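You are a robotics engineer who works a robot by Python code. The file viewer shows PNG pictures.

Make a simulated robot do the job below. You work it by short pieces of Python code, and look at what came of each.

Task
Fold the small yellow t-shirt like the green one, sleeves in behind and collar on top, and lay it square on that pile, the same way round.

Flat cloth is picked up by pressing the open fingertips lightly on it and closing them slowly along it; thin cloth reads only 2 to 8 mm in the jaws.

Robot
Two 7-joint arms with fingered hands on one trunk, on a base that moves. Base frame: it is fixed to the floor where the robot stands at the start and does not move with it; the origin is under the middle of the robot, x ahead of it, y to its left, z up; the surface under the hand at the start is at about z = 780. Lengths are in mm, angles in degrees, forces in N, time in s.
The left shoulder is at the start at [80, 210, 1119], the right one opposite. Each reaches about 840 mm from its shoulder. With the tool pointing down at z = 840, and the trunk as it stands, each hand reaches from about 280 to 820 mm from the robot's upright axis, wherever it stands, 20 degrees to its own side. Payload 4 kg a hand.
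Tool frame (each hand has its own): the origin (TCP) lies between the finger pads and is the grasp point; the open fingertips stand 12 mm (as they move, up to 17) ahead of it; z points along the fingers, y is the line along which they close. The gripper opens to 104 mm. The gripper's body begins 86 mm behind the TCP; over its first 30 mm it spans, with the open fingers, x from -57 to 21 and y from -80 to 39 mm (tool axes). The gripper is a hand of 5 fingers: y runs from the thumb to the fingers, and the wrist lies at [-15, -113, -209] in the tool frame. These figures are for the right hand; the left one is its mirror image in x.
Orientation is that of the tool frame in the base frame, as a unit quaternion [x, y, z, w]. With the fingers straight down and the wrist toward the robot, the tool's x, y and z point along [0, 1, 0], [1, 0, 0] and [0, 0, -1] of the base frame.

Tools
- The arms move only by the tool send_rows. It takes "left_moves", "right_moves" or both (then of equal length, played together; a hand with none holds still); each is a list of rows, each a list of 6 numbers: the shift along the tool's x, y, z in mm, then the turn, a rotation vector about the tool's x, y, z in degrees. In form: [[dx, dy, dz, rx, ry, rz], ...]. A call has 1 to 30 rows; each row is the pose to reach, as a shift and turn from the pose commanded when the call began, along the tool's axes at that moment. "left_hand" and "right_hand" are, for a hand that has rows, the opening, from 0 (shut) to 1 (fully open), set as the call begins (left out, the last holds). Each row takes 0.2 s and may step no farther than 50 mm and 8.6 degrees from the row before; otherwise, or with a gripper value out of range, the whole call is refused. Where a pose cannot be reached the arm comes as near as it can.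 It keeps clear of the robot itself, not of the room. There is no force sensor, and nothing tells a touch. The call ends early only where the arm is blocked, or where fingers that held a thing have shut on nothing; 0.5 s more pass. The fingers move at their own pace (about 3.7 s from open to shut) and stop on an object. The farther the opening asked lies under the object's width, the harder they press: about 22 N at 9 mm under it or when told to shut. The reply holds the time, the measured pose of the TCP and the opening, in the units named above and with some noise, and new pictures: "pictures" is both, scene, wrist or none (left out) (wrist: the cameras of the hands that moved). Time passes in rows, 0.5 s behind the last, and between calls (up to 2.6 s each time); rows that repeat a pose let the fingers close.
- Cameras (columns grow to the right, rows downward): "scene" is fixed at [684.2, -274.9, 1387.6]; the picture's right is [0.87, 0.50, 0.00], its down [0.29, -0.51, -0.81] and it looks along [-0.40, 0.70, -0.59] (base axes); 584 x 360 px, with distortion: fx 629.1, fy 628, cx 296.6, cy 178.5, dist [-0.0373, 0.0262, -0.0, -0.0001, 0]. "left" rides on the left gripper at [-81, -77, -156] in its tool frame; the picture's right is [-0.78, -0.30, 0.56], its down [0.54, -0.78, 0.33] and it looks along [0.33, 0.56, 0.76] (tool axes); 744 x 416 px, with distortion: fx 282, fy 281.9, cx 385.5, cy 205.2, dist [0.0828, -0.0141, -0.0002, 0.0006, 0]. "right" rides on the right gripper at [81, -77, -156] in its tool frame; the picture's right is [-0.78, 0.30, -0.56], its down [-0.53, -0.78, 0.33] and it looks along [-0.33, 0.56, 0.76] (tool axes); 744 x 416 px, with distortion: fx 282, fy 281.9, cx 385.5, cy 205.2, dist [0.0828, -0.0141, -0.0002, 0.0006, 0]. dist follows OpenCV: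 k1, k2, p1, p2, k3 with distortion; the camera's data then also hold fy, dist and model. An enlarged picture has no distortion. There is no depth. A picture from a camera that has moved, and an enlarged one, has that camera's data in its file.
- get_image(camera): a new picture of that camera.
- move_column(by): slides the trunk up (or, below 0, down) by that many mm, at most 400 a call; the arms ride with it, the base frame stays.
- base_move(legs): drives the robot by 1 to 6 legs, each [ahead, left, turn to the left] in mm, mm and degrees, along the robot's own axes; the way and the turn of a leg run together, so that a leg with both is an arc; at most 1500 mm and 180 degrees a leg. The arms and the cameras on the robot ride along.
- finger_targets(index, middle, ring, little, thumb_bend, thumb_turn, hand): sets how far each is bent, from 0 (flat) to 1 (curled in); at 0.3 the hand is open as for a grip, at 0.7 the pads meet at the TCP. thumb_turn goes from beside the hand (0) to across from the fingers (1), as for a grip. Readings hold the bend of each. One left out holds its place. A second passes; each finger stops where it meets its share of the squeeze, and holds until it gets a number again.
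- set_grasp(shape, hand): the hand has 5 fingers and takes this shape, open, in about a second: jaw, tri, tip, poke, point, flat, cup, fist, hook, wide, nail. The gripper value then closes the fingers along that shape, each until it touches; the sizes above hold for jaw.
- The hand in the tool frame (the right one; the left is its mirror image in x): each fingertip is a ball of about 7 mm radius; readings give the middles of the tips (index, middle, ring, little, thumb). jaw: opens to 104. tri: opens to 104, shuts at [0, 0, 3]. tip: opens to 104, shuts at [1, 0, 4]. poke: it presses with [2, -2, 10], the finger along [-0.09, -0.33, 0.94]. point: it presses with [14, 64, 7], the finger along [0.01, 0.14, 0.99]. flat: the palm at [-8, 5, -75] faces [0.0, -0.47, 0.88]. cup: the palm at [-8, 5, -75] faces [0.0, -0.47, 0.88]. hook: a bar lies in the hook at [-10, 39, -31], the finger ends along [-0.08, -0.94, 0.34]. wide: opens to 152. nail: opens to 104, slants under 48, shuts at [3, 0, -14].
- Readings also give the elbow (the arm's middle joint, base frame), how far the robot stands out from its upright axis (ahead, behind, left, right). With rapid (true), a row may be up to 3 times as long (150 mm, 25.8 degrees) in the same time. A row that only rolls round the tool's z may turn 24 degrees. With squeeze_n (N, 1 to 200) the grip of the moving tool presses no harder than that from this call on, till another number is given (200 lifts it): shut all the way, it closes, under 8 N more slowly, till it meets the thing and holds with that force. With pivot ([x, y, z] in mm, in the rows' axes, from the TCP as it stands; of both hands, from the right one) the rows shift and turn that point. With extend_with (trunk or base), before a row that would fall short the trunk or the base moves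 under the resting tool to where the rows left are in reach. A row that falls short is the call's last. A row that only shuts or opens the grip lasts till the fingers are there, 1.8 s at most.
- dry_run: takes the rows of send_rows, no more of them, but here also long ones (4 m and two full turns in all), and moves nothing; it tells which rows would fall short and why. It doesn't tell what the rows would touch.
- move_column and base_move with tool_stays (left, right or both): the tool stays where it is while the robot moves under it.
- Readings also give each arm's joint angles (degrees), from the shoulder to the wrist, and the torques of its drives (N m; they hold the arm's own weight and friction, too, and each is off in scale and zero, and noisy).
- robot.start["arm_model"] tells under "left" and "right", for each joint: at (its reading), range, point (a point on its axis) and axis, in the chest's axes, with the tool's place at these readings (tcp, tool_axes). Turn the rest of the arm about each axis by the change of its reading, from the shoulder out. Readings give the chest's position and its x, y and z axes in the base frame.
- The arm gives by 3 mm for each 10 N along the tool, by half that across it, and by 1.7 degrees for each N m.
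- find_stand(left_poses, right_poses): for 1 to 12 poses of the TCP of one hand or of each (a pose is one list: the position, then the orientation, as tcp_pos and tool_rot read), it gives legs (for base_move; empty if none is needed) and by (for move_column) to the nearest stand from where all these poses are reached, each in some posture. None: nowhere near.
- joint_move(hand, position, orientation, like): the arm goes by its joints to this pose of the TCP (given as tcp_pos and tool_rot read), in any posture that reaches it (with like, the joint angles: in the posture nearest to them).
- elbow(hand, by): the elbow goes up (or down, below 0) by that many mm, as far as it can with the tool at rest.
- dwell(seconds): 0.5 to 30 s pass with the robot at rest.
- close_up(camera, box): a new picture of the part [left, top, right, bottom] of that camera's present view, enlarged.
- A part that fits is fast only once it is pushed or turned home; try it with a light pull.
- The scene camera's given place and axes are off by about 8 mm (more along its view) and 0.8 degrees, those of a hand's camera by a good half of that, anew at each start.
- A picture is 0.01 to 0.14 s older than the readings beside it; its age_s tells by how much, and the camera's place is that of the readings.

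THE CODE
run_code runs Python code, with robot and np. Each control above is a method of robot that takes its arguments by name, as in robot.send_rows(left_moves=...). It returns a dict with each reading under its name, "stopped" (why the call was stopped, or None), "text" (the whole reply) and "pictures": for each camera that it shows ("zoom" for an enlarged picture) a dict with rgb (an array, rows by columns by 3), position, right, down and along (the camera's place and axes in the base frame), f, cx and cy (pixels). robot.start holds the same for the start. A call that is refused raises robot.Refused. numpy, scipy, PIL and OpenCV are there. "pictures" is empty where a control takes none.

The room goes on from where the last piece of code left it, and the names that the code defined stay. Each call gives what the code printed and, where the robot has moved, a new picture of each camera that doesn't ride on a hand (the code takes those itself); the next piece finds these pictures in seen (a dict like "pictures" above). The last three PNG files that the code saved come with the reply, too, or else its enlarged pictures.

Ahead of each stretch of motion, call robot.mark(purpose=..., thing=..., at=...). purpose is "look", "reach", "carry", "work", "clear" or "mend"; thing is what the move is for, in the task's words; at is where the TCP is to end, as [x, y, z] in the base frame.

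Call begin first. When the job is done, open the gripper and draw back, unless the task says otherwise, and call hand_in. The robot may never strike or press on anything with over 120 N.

Request:
begin()

```text
The code runs in /workdir/runs/start0.
time: 0.0
left_tcp_pos: [345.7, 473.2, 1099.2]
left_tool_rot: [0.708, 0.706, 0.001, 0.0]
left_width: 103.8
left_shape: jaw
left_bend: [0.3, 0.3, 0.3, 0.3, 0.3, 0.97]
left_fingertips: [[-6.4, 58.0, 3.0], [10.9, 59.3, 4.3], [27.8, 59.2, 0.6], [43.0, 56.8, -19.7], [0.1, -59.0, 2.2]]
left_joint angles: [96.6, 85.9, -40.8, 97.1, 92.3, -102.1, -0.6]
left_joint torques: [0.47, 9.97, 2.99, -0.01, -0.01, 0.99, -0.12]
left_elbow: [33.0, 505.0, 1083.0]
right_tcp_pos: [595.3, 71.0, 1095.9]
right_tool_rot: [0.706, 0.708, -0.001, 0.001]
right_width: 103.6
right_shape: jaw
right_bend: [0.3, 0.3, 0.3, 0.3, 0.3, 0.97]
right_fingertips: [[5.2, 58.0, 2.7], [-11.2, 58.4, 4.0], [-28.5, 59.7, -0.4], [-43.0, 56.8, -19.9], [-0.1, -59.7, 1.8]]
right_joint angles: [-7.9, 99.2, -60.7, 55.0, 47.5, -98.5, 51.6]
right_joint torques: [-0.46, 21.5, 4.11, 1.67, -0.69, 0.44, -0.08]
right_elbow: [377.0, -187.0, 1157.1]
trunk travel left (down, up): [-494.0, 346.0]
robot x, y, heading: [-0.7, -1.9, 0.1]
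stands out: [670.0, 270.0, 560.0, 280.0]
chest position: [2.6, 1.9, 1119.0]
chest axes: [[1.0, -0.0001, -0.0023], [0.0001, 1.0, -0.0017], [0.0023, 0.0017, 1.0]]
at 0 s; pictures: scene
```

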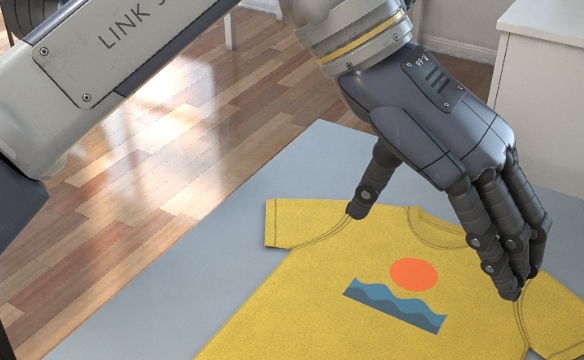

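```python
from PIL import Image
import cv2, json
print(robot.start.keys())
print(robot.start['arm_model'])
def save(p,name,s=1):
    im=Image.fromarray(p['rgb'].astype(np.uint8))
    if s!=1: im=im.resize((im.width*s,im.height*s),Image.LANCZOS)
    im.save(name)
P0={}
for c in ['scene','left','right']:
    r=robot.get_image(camera=c)
    p=r['pictures'][c]; P0[c]=p
    print(c,{k:v for k,v in p.items() if k!='rgb'})
    save(p,f'{c}0.png',2)
```

```text
dict_keys(['stopped', 'text', 'time', 'left_tcp_pos', 'left_tool_rot', 'left_width', 'left_shape', 'left_bend', 'left_fingertips', 'left_joint angles', 'left_joint torques', 'left_elbow', 'right_tcp_pos', 'right_tool_rot', 'right_width', 'right_shape', 'right_bend', 'right_fingertips', 'right_joint angles', 'right_joint torques', 'right_elbow', 'trunk travel left (down, up)', 'robot x, y, heading', 'stands out', 'chest position', 'chest axes', 'pictures', 'arm_model'])
{'left': {'at': [96.6, 85.94, -40.77, 97.09, 92.31, -102.12, -0.59], 'range': [[-107.0, 107.0], [-66.0, 124.0], [-147.0, 147.0], [2.0, 147.0], [-164.0, 164.0], [-115.0, 115.0], [-172.0, 172.0]], 'point': [[77.3, 207.9, 70.6], [77.4, 208.1, 0.6], [67.1, 297.3, -5.6], [30.3, 502.8, -35.3], [93.4, 483.2, 37.2], [226.0, 484.0, 192.2], [268.4, 484.0, 136.5]], 'axis': [[-0.0023, -0.0017, 1.0], [0.9934, 0.1149, 0.0025], [0.1145, -0.991, 0.0693], [0.7591, 0.0422, -0.6496], [-0.65, -0.0037, -0.7599], [0.0039, -1.0, 0.0016], [-0.6065, -0.0011, 0.7951]], 'slides': [False, False, False, False, False, False, False], 'tcp': [340.6, 469.5, -16.5], 'tool_axes': [[0.0042, 1.0, 0.0046], [1.0, -0.0042, 0.0058], [0.0058, 0.0046, -1.0]]}, 'right': {'at': [-7.86, 99.18, -60.67, 55.03, 47.53, -98.45, 51.65], 'range': [[-107.0, 107.0], [-66.0, 124.0], [-147.0, 147.0], [2.0, 147.0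], [-164.0, 164.0], [-115.0, 115.0], [-172.0, 172.0]], 'point': [[77.3, -212.1, 69.9], [77.4, -211.9, -0.1], [165.4, -199.8, 14.5], [374.6, -188.6, 38.8], [394.6, -106.6, 88.8], [475.8, 51.6, 188.7], [518.2, 51.8, 133.0]], 'axis': [[0.0023, 0.0017, -1.0], [0.1367, -0.9906, -0.0014], [0.9776, 0.1347, 0.162], [-0.0728, -0.5058, 0.8596], [0.3982, 0.7755, 0.49], [0.6253, -0.6203, 0.4735], [0.6053, 0.0026, -0.796]], 'slides': [False, False, False, False, False, False, False], 'tcp': [590.2, 67.2, -20.0], 'tool_axes': [[-0.0018, 1.0, 0.0019], [1.0, 0.0018, 0.0044], [0.0044, 0.0019, -1.0]]}}
scene {'position': array([ 684.2, -274.9, 1387.6]), 'right': array([0.8676, 0.4973, 0.    ]), 'down': array([ 0.2932, -0.5117, -0.8076]), 'along': array([-0.4016,  0.7007, -0.5897]), 'f': 629.1, 'cx': 296.6, 'cy': 178.5, 'fy': 628.0, 'dist': array([-0.0373,  0.0262, -0.    , -0.0001,  0.    ]), 'model': 'radial', 'age_s': 0.12}
left {'position': array([ 266.8,  391.7, 1255.4]), 'right': array([-0.2999, -0.7741, -0.5575]), 'down': array([-0.7741,  0.5391, -0.332 ]), 'along': array([ 0.5575,  0.332 , -0.7609]), 'f': 282.0, 'cx': 385.5, 'cy': 205.2, 'fy': 281.9, 'dist': array([ 0.0828, -0.0141, -0.0002,  0.0006,  0.    ]), 'model': 'radial', 'age_s': 0.109}
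right {'position': array([ 517.7,  153. , 1251.6]), 'right': array([ 0.2978, -0.7747,  0.5577]), 'down': array([-0.7765, -0.5365, -0.3305]), 'along': array([ 0.5553, -0.3347, -0.7614]), 'f': 282.0, 'cx': 385.5, 'cy': 205.2, 'fy': 281.9, 'dist': array([ 0.0828, -0.0141, -0.0002,  0.0006,  0.    ]), 'model': 'radial', 'age_s': 0.134}
at 0 s; pictures: scene0.png, left0.png, right0.png
```

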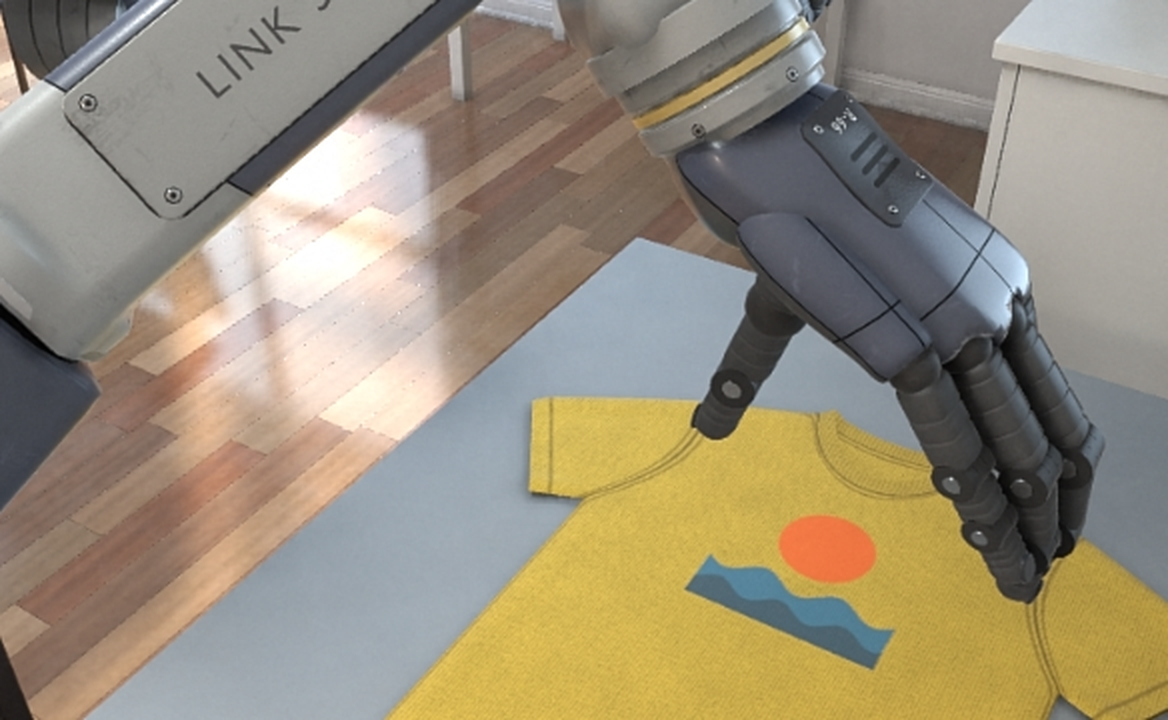

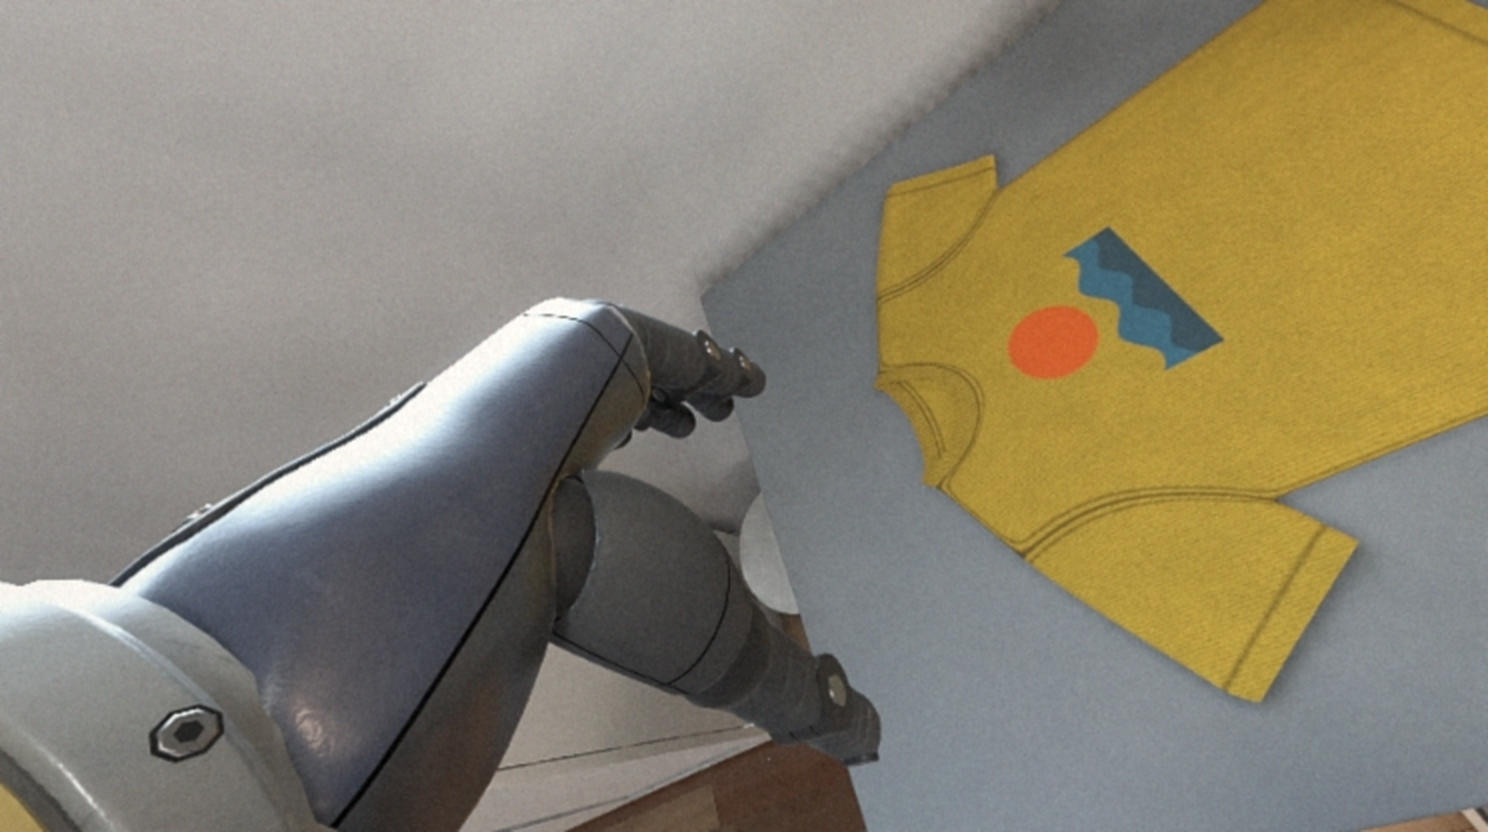

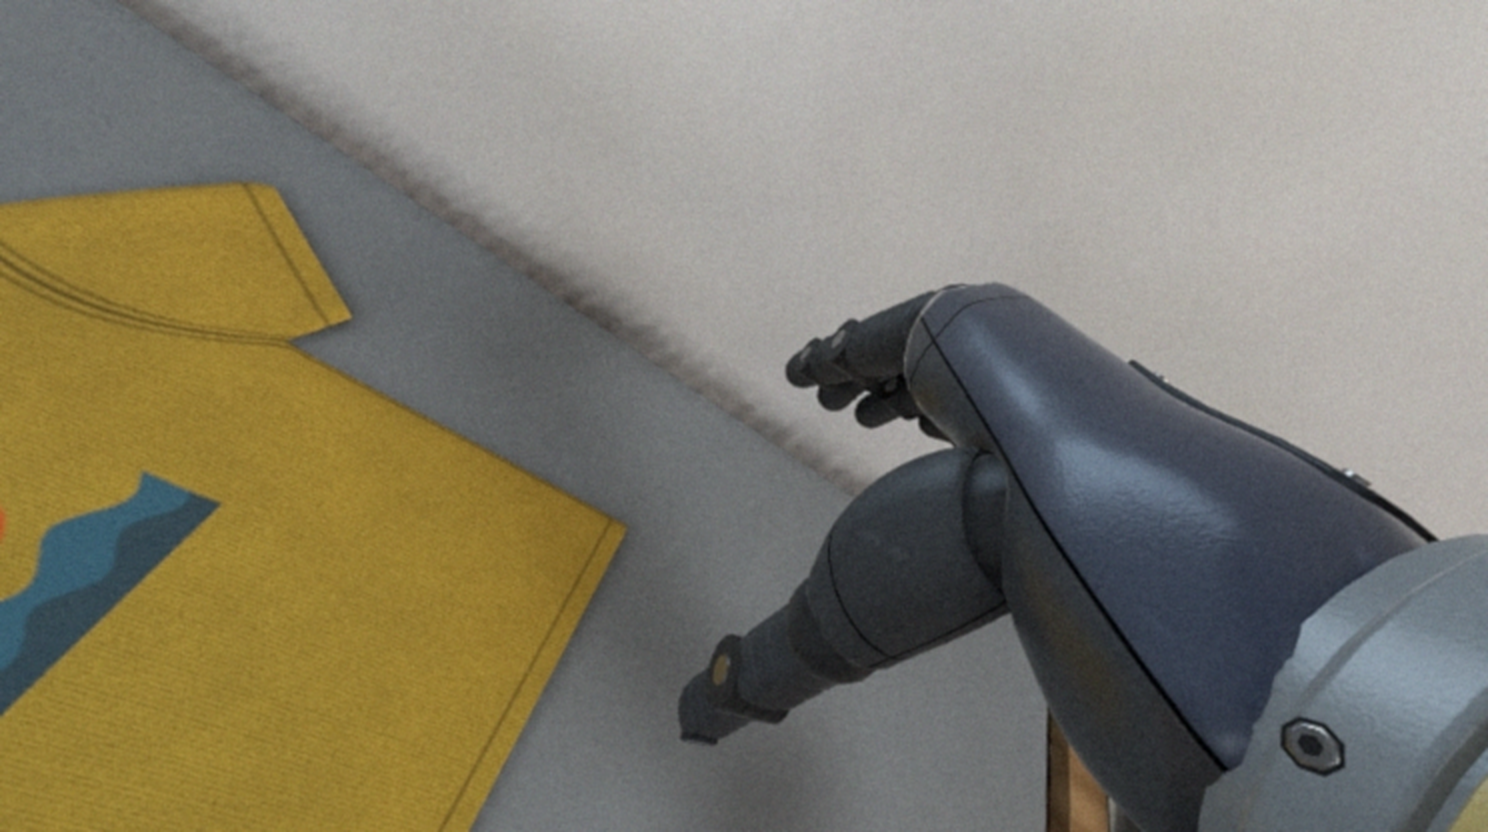

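```python
from scipy.spatial.transform import Rotation as Rot
def camK(p):
    K=np.array([[p['f'],0,p['cx']],[0,p.get('fy',p['f']),p['cy']],[0,0,1.]])
    d=np.array(p.get('dist',np.zeros(5)),float) if p.get('dist',None) is not None else np.zeros(5)
    R=np.array([p['right'],p['down'],p['along']],float)
    return K,d,R,np.array(p['position'],float)
def proj(p,X):
    K,d,R,c=camK(p)
    X=np.asarray(X,float); Y=(X-c)@R.T
    x=Y[...,0]/Y[...,2]; y=Y[...,1]/Y[...,2]; r2=x*x+y*y
    k=1+d[0]*r2+d[1]*r2**2+d[4]*r2**3
    xd=x*k+2*d[2]*x*y+d[3]*(r2+2*x*x); yd=y*k+d[2]*(r2+2*y*y)+2*d[3]*x*y
    uv=np.stack([K[0,0]*xd+K[0,2],K[1,1]*yd+K[1,2]],-1)
    bad=(Y[...,2]<=0)|(r2>3.2)
    uv[bad]=-1e4
    return uv
def ray(p,uv):
    K,d,R,c=camK(p)
    n=cv2.undistortPointsIter(np.array(uv,float).reshape(-1,1,2),K,d,None,None,(3,100,1e-9)).reshape(-1,2)
    v=np.c_[n,np.ones(len(n))]@R
    return c,v/np.linalg.norm(v,axis=1,keepdims=True)
def bp(p,uv,z=780):
    c,v=ray(p,uv); t=(z-c[2])/v[:,2]
    return c+v*t[:,None]
def tri(obs):
    A=np.zeros((3,3));b=np.zeros(3);L=[]
    for p,uv in obs:
        c,v=ray(p,uv);v=v[0];M=np.eye(3)-np.outer(v,v);A+=M;b+=M@c;L.append((M,c))
    X=np.linalg.solve(A,b)
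    return X,[round(float(np.linalg.norm(M@(X-c))),1) for M,c in L]
def ortho(p,z=780,xr=(150,950),yr=(-400,700),s=1.0,grid=True,step=50):
    # picture: up = +x, left = +y
    xs=np.arange(xr[1],xr[0],-1/s); ys=np.arange(yr[1],yr[0],-1/s)
    Xg,Yg=np.meshgrid(xs,ys,indexing='ij')
    uv=proj(p,np.stack([Xg,Yg,np.full_like(Xg,z)],-1)).astype(np.float32)
    im=cv2.remap(p['rgb'].astype(np.uint8),uv[...,0],uv[...,1],cv2.INTER_CUBIC)
    if grid:
        ov=im.copy()
        for x in range(int(np.ceil(xr[0]/step)*step),int(xr[1])+1,step):
            r=int(round((xr[1]-x)*s)); cv2.line(ov,(0,r),(im.shape[1],r),(255,255,255),1)
        for y in range(int(np.ceil(yr[0]/step)*step),int(yr[1])+1,step):
            c=int(round((yr[1]-y)*s)); cv2.line(ov,(c,0),(c,im.shape[0]),(255,255,255),1)
        im=cv2.addWeighted(ov,0.3,im,0.7,0)
        for x in range(int(np.ceil(xr[0]/step)*step),int(xr[1])+1,step):
            r=int(round((xr[1]-x)*s)); cv2.putText(im,str(x),(2,r-2),0,0.4,(255,0,255),1)
        for y in range(int(np.ceil(yr[0]/step)*step),int(yr[1])+1,step):
            c=int(round((yr[1]-y)*s)); cv2.putText(im,str(y),(c+2,12),0,0.4,(255,0,255),1)
    return im
for c in P0: Image.fromarray(ortho(P0[c])).save(f'o_{c}.png')
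sun={'scene':(828/2,549/2),'left':(1053/2,342/2)}
print(tri([(P0['scene'],(828/2,549/2)),(P0['left'],(1053/2,342/2))]))
print(tri([(P0['scene'],(875/2,669/2)),(P0['left'],(1109/2,227/2)),(P0['right'],(220/2,504/2))]))
print(tri([(P0['left'],(993/2,155/2)),(P0['right'],(351/2,318/2))]))
print(tri([(P0['left'],(1257/2,702/2)),(P0['scene'],(533/2,399/2))]))
```

```text
(array([514.19012538, 339.36501824, 772.08442576]), [3.3, 3.3])
(array([576.73331517, 255.35785125, 774.99575008]), [4.2, 4.5, 4.1])
(array([709.82511946, 278.81605916, 789.34646535]), [1.7, 1.7])
(array([248.20444466, 382.16641206, 771.82503436]), [3.7, 3.7])
at 0 s; pictures: o_scene.png, o_left.png, o_right.png
```

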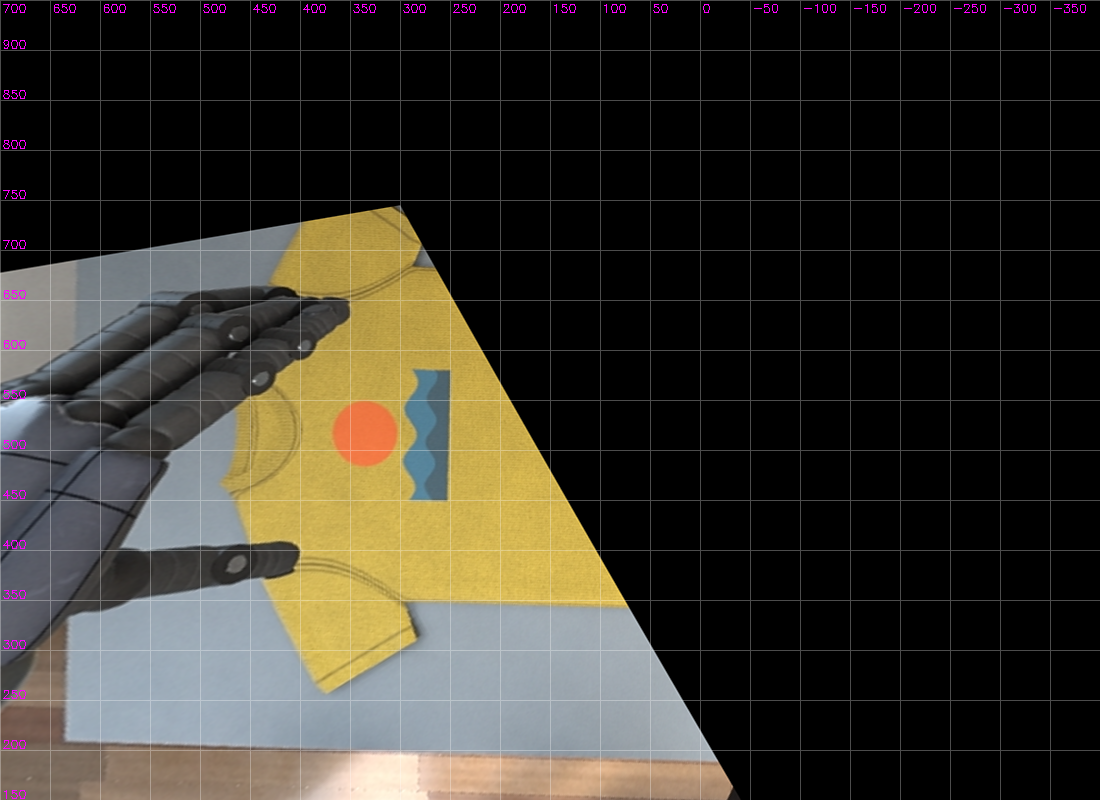

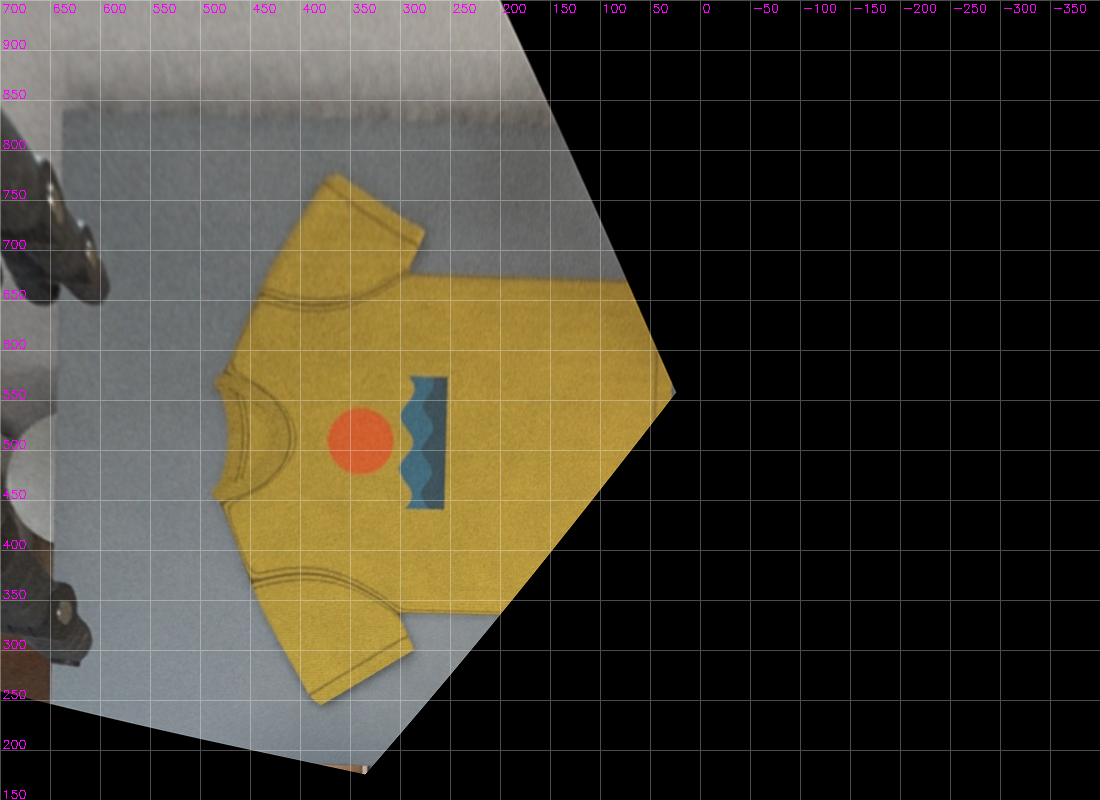

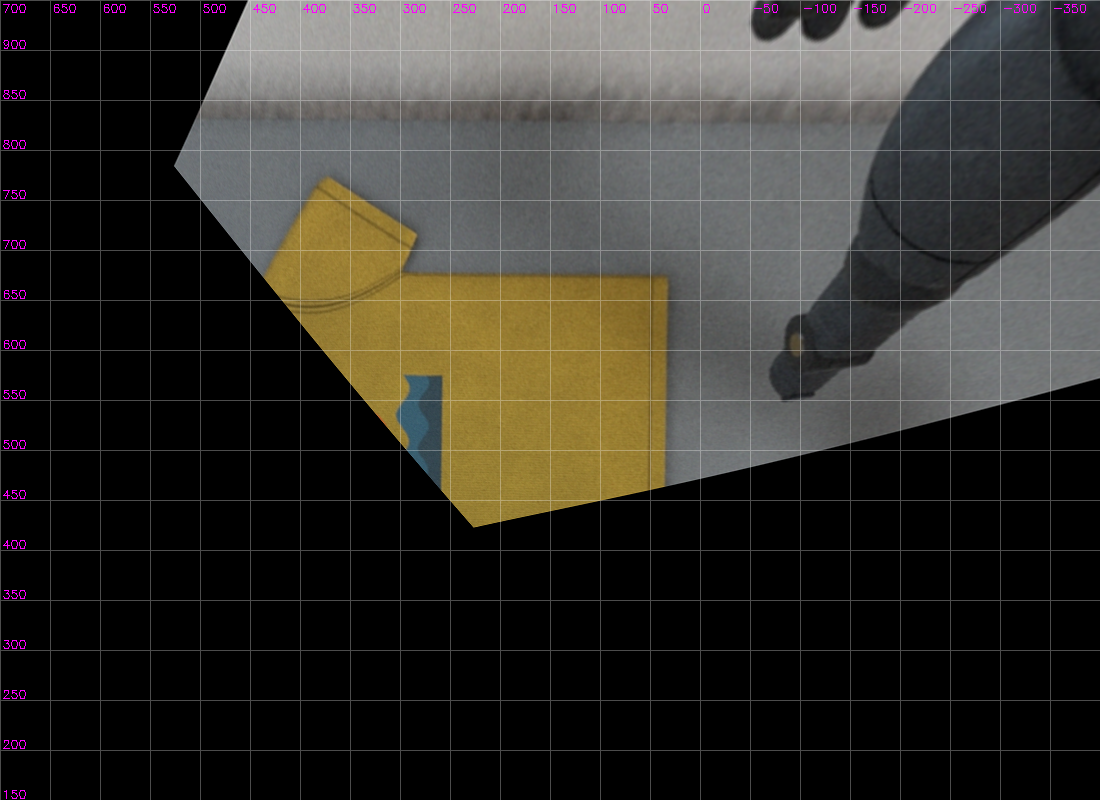

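```python
from scipy.spatial.transform import Slerp
from scipy.interpolate import CubicSpline, PchipInterpolator
R0=Rot.from_matrix(np.array([[0,1,0],[1,0,0],[0,0,-1.]]).T)
def ori(yaw=0,pitch=0,roll=0):
    # yaw about base z; pitch about tool x ; roll about tool y
    return Rot.from_euler('z',yaw,degrees=True)*R0*Rot.from_euler('x',pitch,degrees=True)*Rot.from_euler('y',roll,degrees=True)
cmd={h:(np.array(robot.start[h+'_tcp_pos'],float),Rot.from_quat(robot.start[h+'_tool_rot'])) for h in ['left','right']}
last=robot.start
def rel(h,poses):
    p0,r0=cmd[h]
    return [[*map(float,r0.inv().apply(np.array(p,float)-p0)),*map(float,np.degrees((r0.inv()*r).as_rotvec()))] for p,r in poses]
def report(r):
    s=f"t={r['time']} stopped={r['stopped']}"
    for h in ['left','right']:
        if h+'_tcp_pos' in r:
            p=np.array(r[h+'_tcp_pos']); q=Rot.from_quat(r[h+'_tool_rot'])
            s+=f"\n {h}: pos {p.round(1)} err {(p-cmd[h][0]).round(1)} rerr {np.degrees((q*cmd[h][1].inv()).as_rotvec()).round(1)} w {r[h+'_width']} J {r[h+'_joint angles']} elb {r[h+'_elbow']}"
    print(s)
def send(L=None,R=None,lh=None,rh=None,pictures=None,quiet=False,**kw):
    global last
    n=len(L) if L is not None else len(R)
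    for i in range(0,n,30):
        a=dict(kw)
        if L is not None: a['left_moves']=rel('left',L[i:i+30])
        if R is not None: a['right_moves']=rel('right',R[i:i+30])
        if i==0:
            if lh is not None: a['left_hand']=float(lh)
            if rh is not None: a['right_hand']=float(rh)
        if pictures and i+30>=n: a['pictures']=pictures
        r=robot.send_rows(**a); last=r
        if L is not None: cmd['left']=(np.array(L[i:i+30][-1][0],float),L[i:i+30][-1][1])
        if R is not None: cmd['right']=(np.array(R[i:i+30][-1][0],float),R[i:i+30][-1][1])
        if r['stopped']:
            print('STOPPED',r['text']); break
    if not quiet: report(r)
    return r
def dry(L=None,R=None):
    a={}
    if L is not None: a['left_moves']=rel('left',L)
    if R is not None: a['right_moves']=rel('right',R)
    r=robot.dry_run(**a); print(r['text']); return r
def ease(n,a=0.25):
    t=np.linspace(0,1,2001); v=np.minimum(1,np.minimum(t,1-t)/a+0.15); s=np.r_[0,np.cumsum((v[1:]+v[:-1])/2)]; s/=s[-1]
    return np.interp(np.arange(1,n+1)/n,t,s)
def curve(wps):
    # wps: list of (pos,rot); returns f(u) u in 0..1 by chord length
    P=np.array([w[0] for w in wps],float); Rs=Rot.concatenate([w[1] for w in wps])
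    d=np.linalg.norm(np.diff(P,axis=0),axis=1)+1e-3
    ang=np.degrees((Rs[:-1].inv()*Rs[1:]).magnitude())
    u=np.r_[0,np.cumsum(np.maximum(d,ang*4))]; u/=u[-1]
    return P,Rs,u
def plan(wL=None,wR=None,v=40,w=7,n=None,a=0.25):
    ws={'left':wL,'right':wR}; C={}
    for h,wp in ws.items():
        if wp is not None: C[h]=curve([cmd[h]]+list(wp))
    if len(C)==2 and len(wL)==len(wR):
        u=(C['left'][2]+C['right'][2])/2
        C={h:(c[0],c[1],u) for h,c in C.items()}
    for nn in ([n] if n else range(1,200)):
        s=np.clip(ease(nn,a),0,1); out={}; ok=True
        for h,(P,Rs,u) in C.items():
            pp=PchipInterpolator(u,P)(s); rr=Slerp(u,Rs)(s)
            out[h]=[(pp[i],rr[i]) for i in range(nn)]
            seq=[cmd[h]]+out[h]
            for i in range(nn):
                if np.linalg.norm(seq[i+1][0]-seq[i][0])>v or np.degrees((seq[i][1].inv()*seq[i+1][1]).magnitude())>w: ok=False
        if ok or n: return out.get('left'),out.get('right')
def pics(tag,cams=('scene','left','right'),s=2):
    D={}
    for c in cams:
        D[c]=robot.get_image(camera=c)['pictures'][c]; save(D[c],f'{c}_{tag}.png',s)
    return D
print(bp(P0['right'],[(1050/2,720/2),(1048/2,825/2)]))
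L,R=plan(wR=[([370,-230,1100],ori(-10))],v=48)
print(len(R)); dry(R=R)
```

```text
[[ 719.10553584 -541.08670023  780.        ]
 [ 615.08524175 -536.91480183  780.        ]]
10
every row is in reach
right fingertips at the last pose, as now bent (base frame): [[426.0, -235.0, 1097.0], [424.0, -252.0, 1096.0], [422.0, -269.0, 1100.0], [417.0, -283.0, 1119.0], [310.0, -221.0, 1098.0]]
at 0 s; pictures: scene
```

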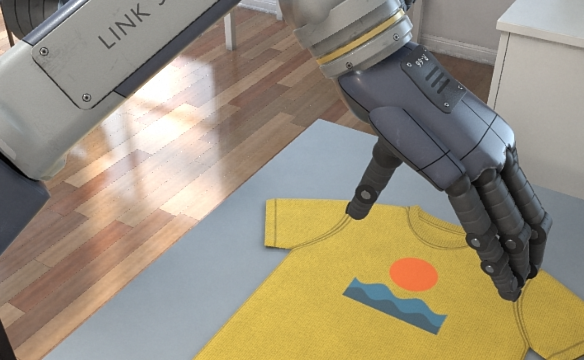

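```python
robot.mark(purpose='look',thing='green t-shirt pile',at=[340,-290,1100])
L,R=plan(wR=[([340,-290,1100],ori(0))],v=48)
r=send(R=R)
P1=pics('1',('scene','right'))
Image.fromarray(ortho(P1['right'],xr=(100,900),yr=(-650,300))).save('o_right1.png')
```

```text
t=3.6 stopped=None
 left: pos [ 345.9  472.4 1099.5] err [ 0.2 -0.8  0.3] rerr [0.1 0.1 0. ] w 103.8 J [96.4, 85.9, -41.0, 96.8, 92.1, -102.0, -0.7] elb [34.0, 505.0, 1083.0]
 right: pos [ 338.4 -290.7 1099.9] err [-1.6 -0.7 -0.1] rerr [-0.2  0.1  0.2] w 103.6 J [88.7, 98.1, -39.1, 121.8, 102.1, -98.6, 39.2] elb [74.0, -509.0, 1147.0]
at 4 s; pictures: scene, scene_1.png, right_1.png, o_right1.png
```

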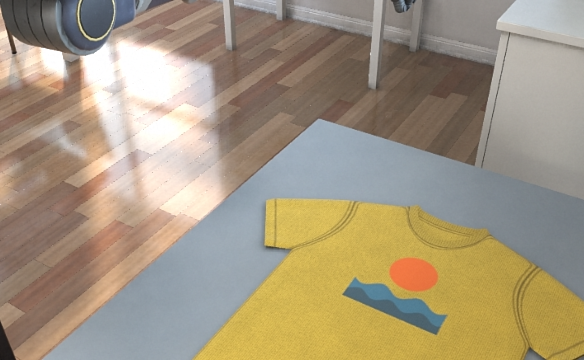

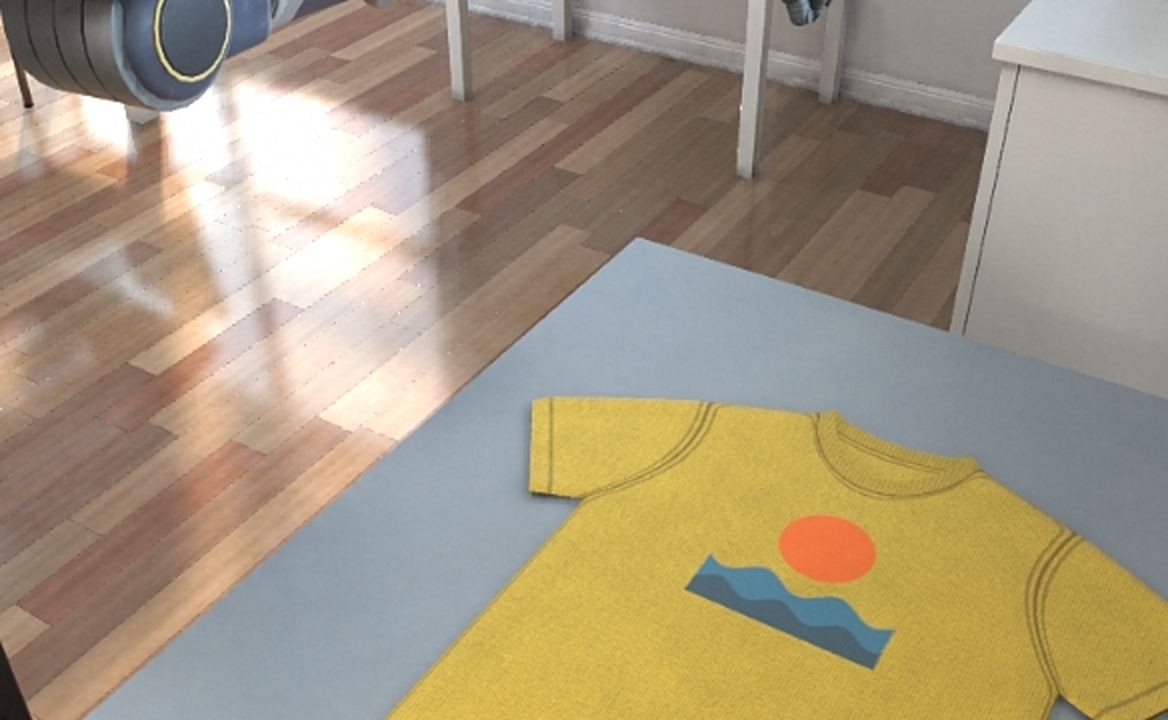

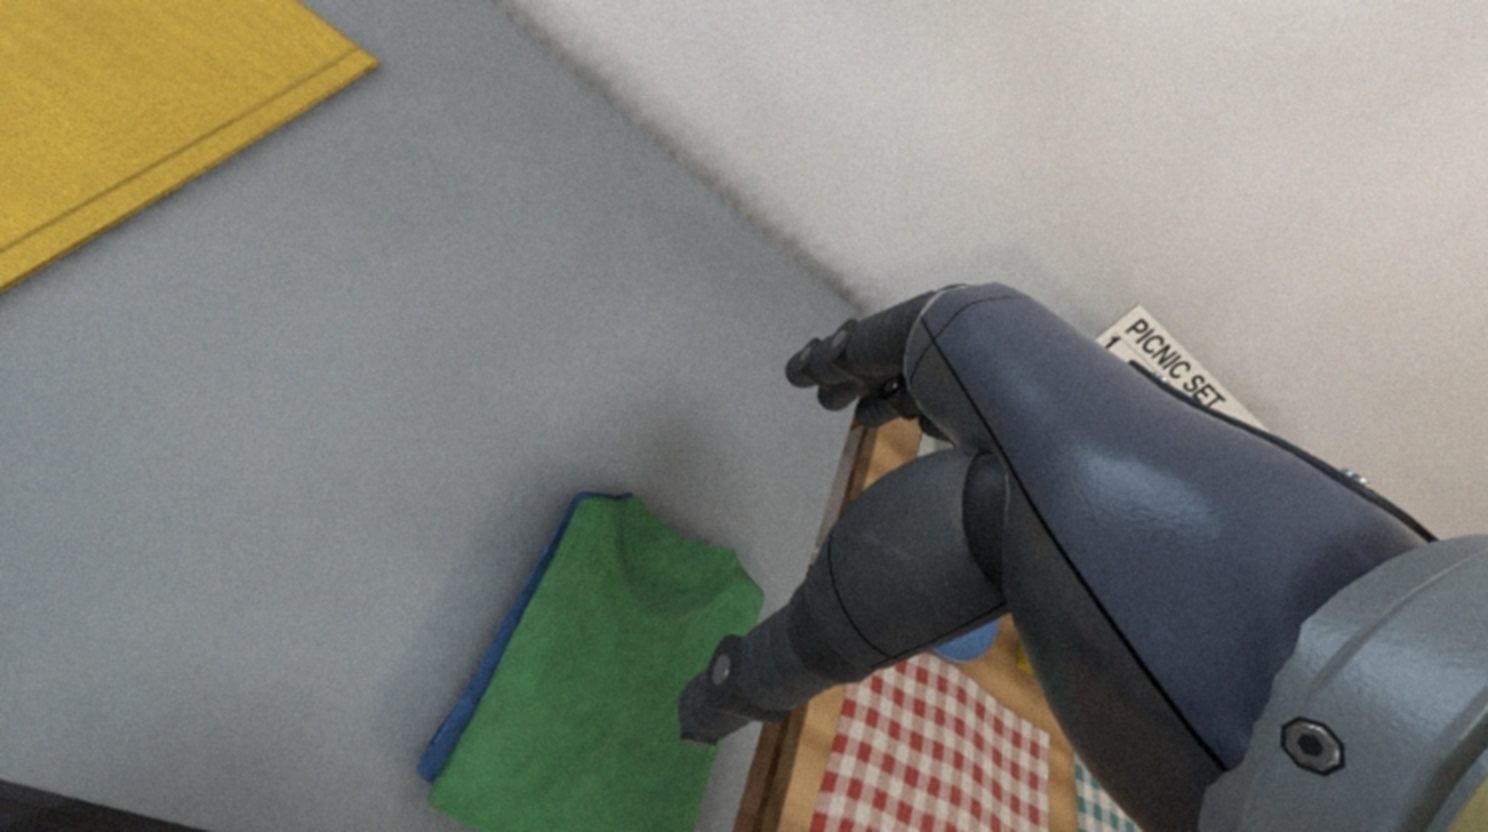

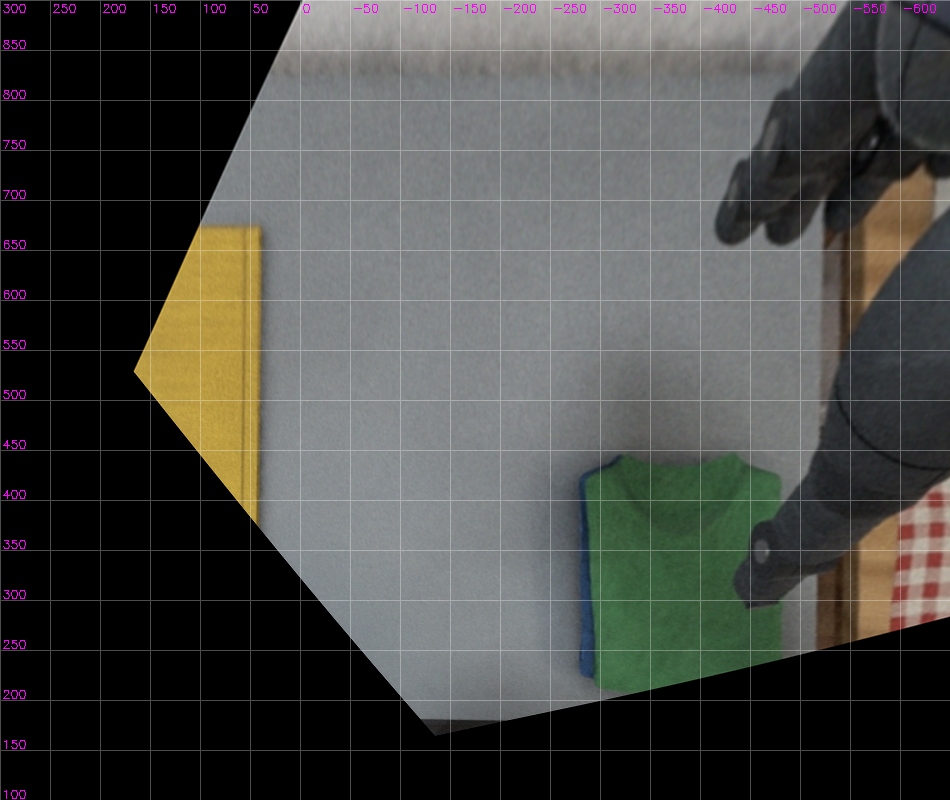

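```python
z=robot.close_up(camera='right',box=[190,230,420,416]); save(z['pictures']['zoom'],'z1.png')
print({k:v for k,v in z['pictures']['zoom'].items() if k!='rgb'}, z['pictures']['zoom']['rgb'].shape)
z2=robot.close_up(camera='right',box=[340,130,700,416]); save(z2['pictures']['zoom'],'z2.png')
im=ortho(z['pictures']['zoom'],z=800,xr=(180,480),yr=(-530,-230),s=3)
Image.fromarray(np.clip(im.astype(float)*1.5,0,255).astype(np.uint8)).save('z3.png')
```

```text
{'position': array([ 261. , -208.5, 1255.7]), 'right': array([ 0.2984, -0.7741,  0.5583]), 'down': array([-0.7772, -0.5366, -0.3286]), 'along': array([ 0.5539, -0.3359, -0.7619]), 'f': 657.5, 'cx': 552.3, 'cy': -56.1, 'age_s': 0.127} (417, 744, 3)
at 4 s; pictures: z1.png, z2.png, z3.png
```

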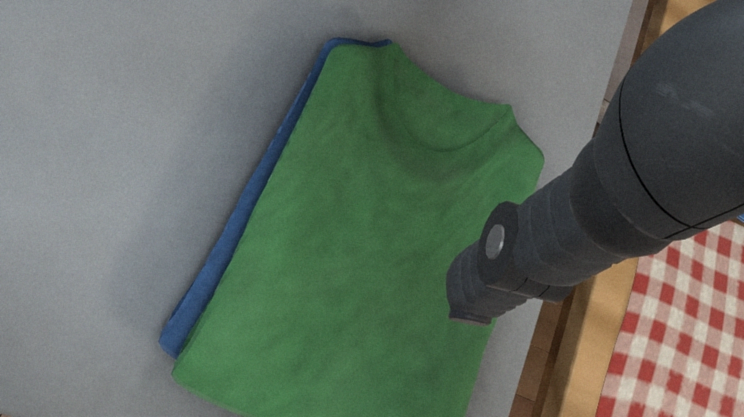

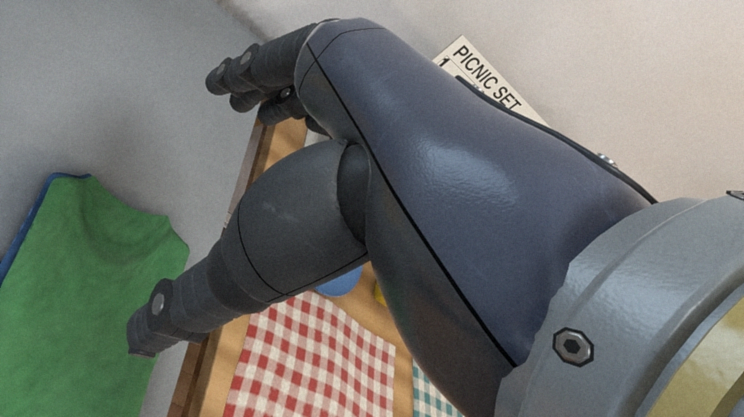

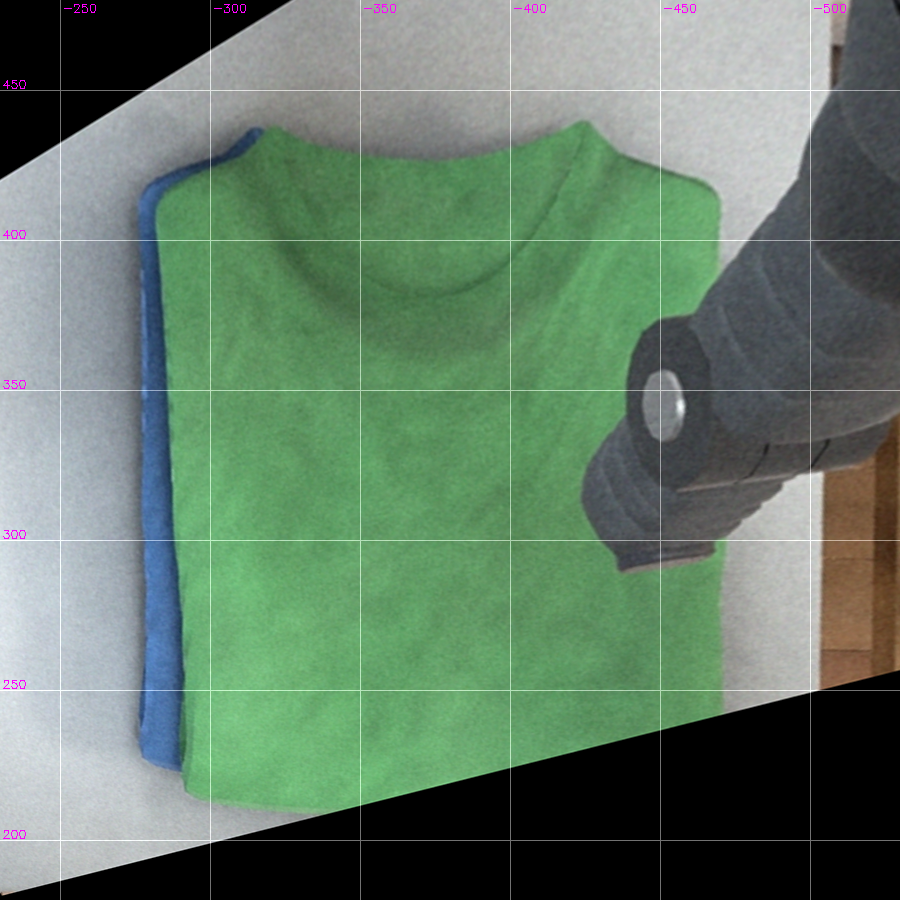

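```python
z=robot.close_up(camera='scene',box=[390,190,510,265]); save(z['pictures']['zoom'],'z1.png',2)
z=robot.close_up(camera='left',box=[500,220,700,360]); save(z['pictures']['zoom'],'z2.png',2)
z=robot.close_up(camera='right',box=[70,0,210,100]); save(z['pictures']['zoom'],'z3.png',2)
```

```text
at 4 s; pictures: z1.png, z2.png, z3.png
```

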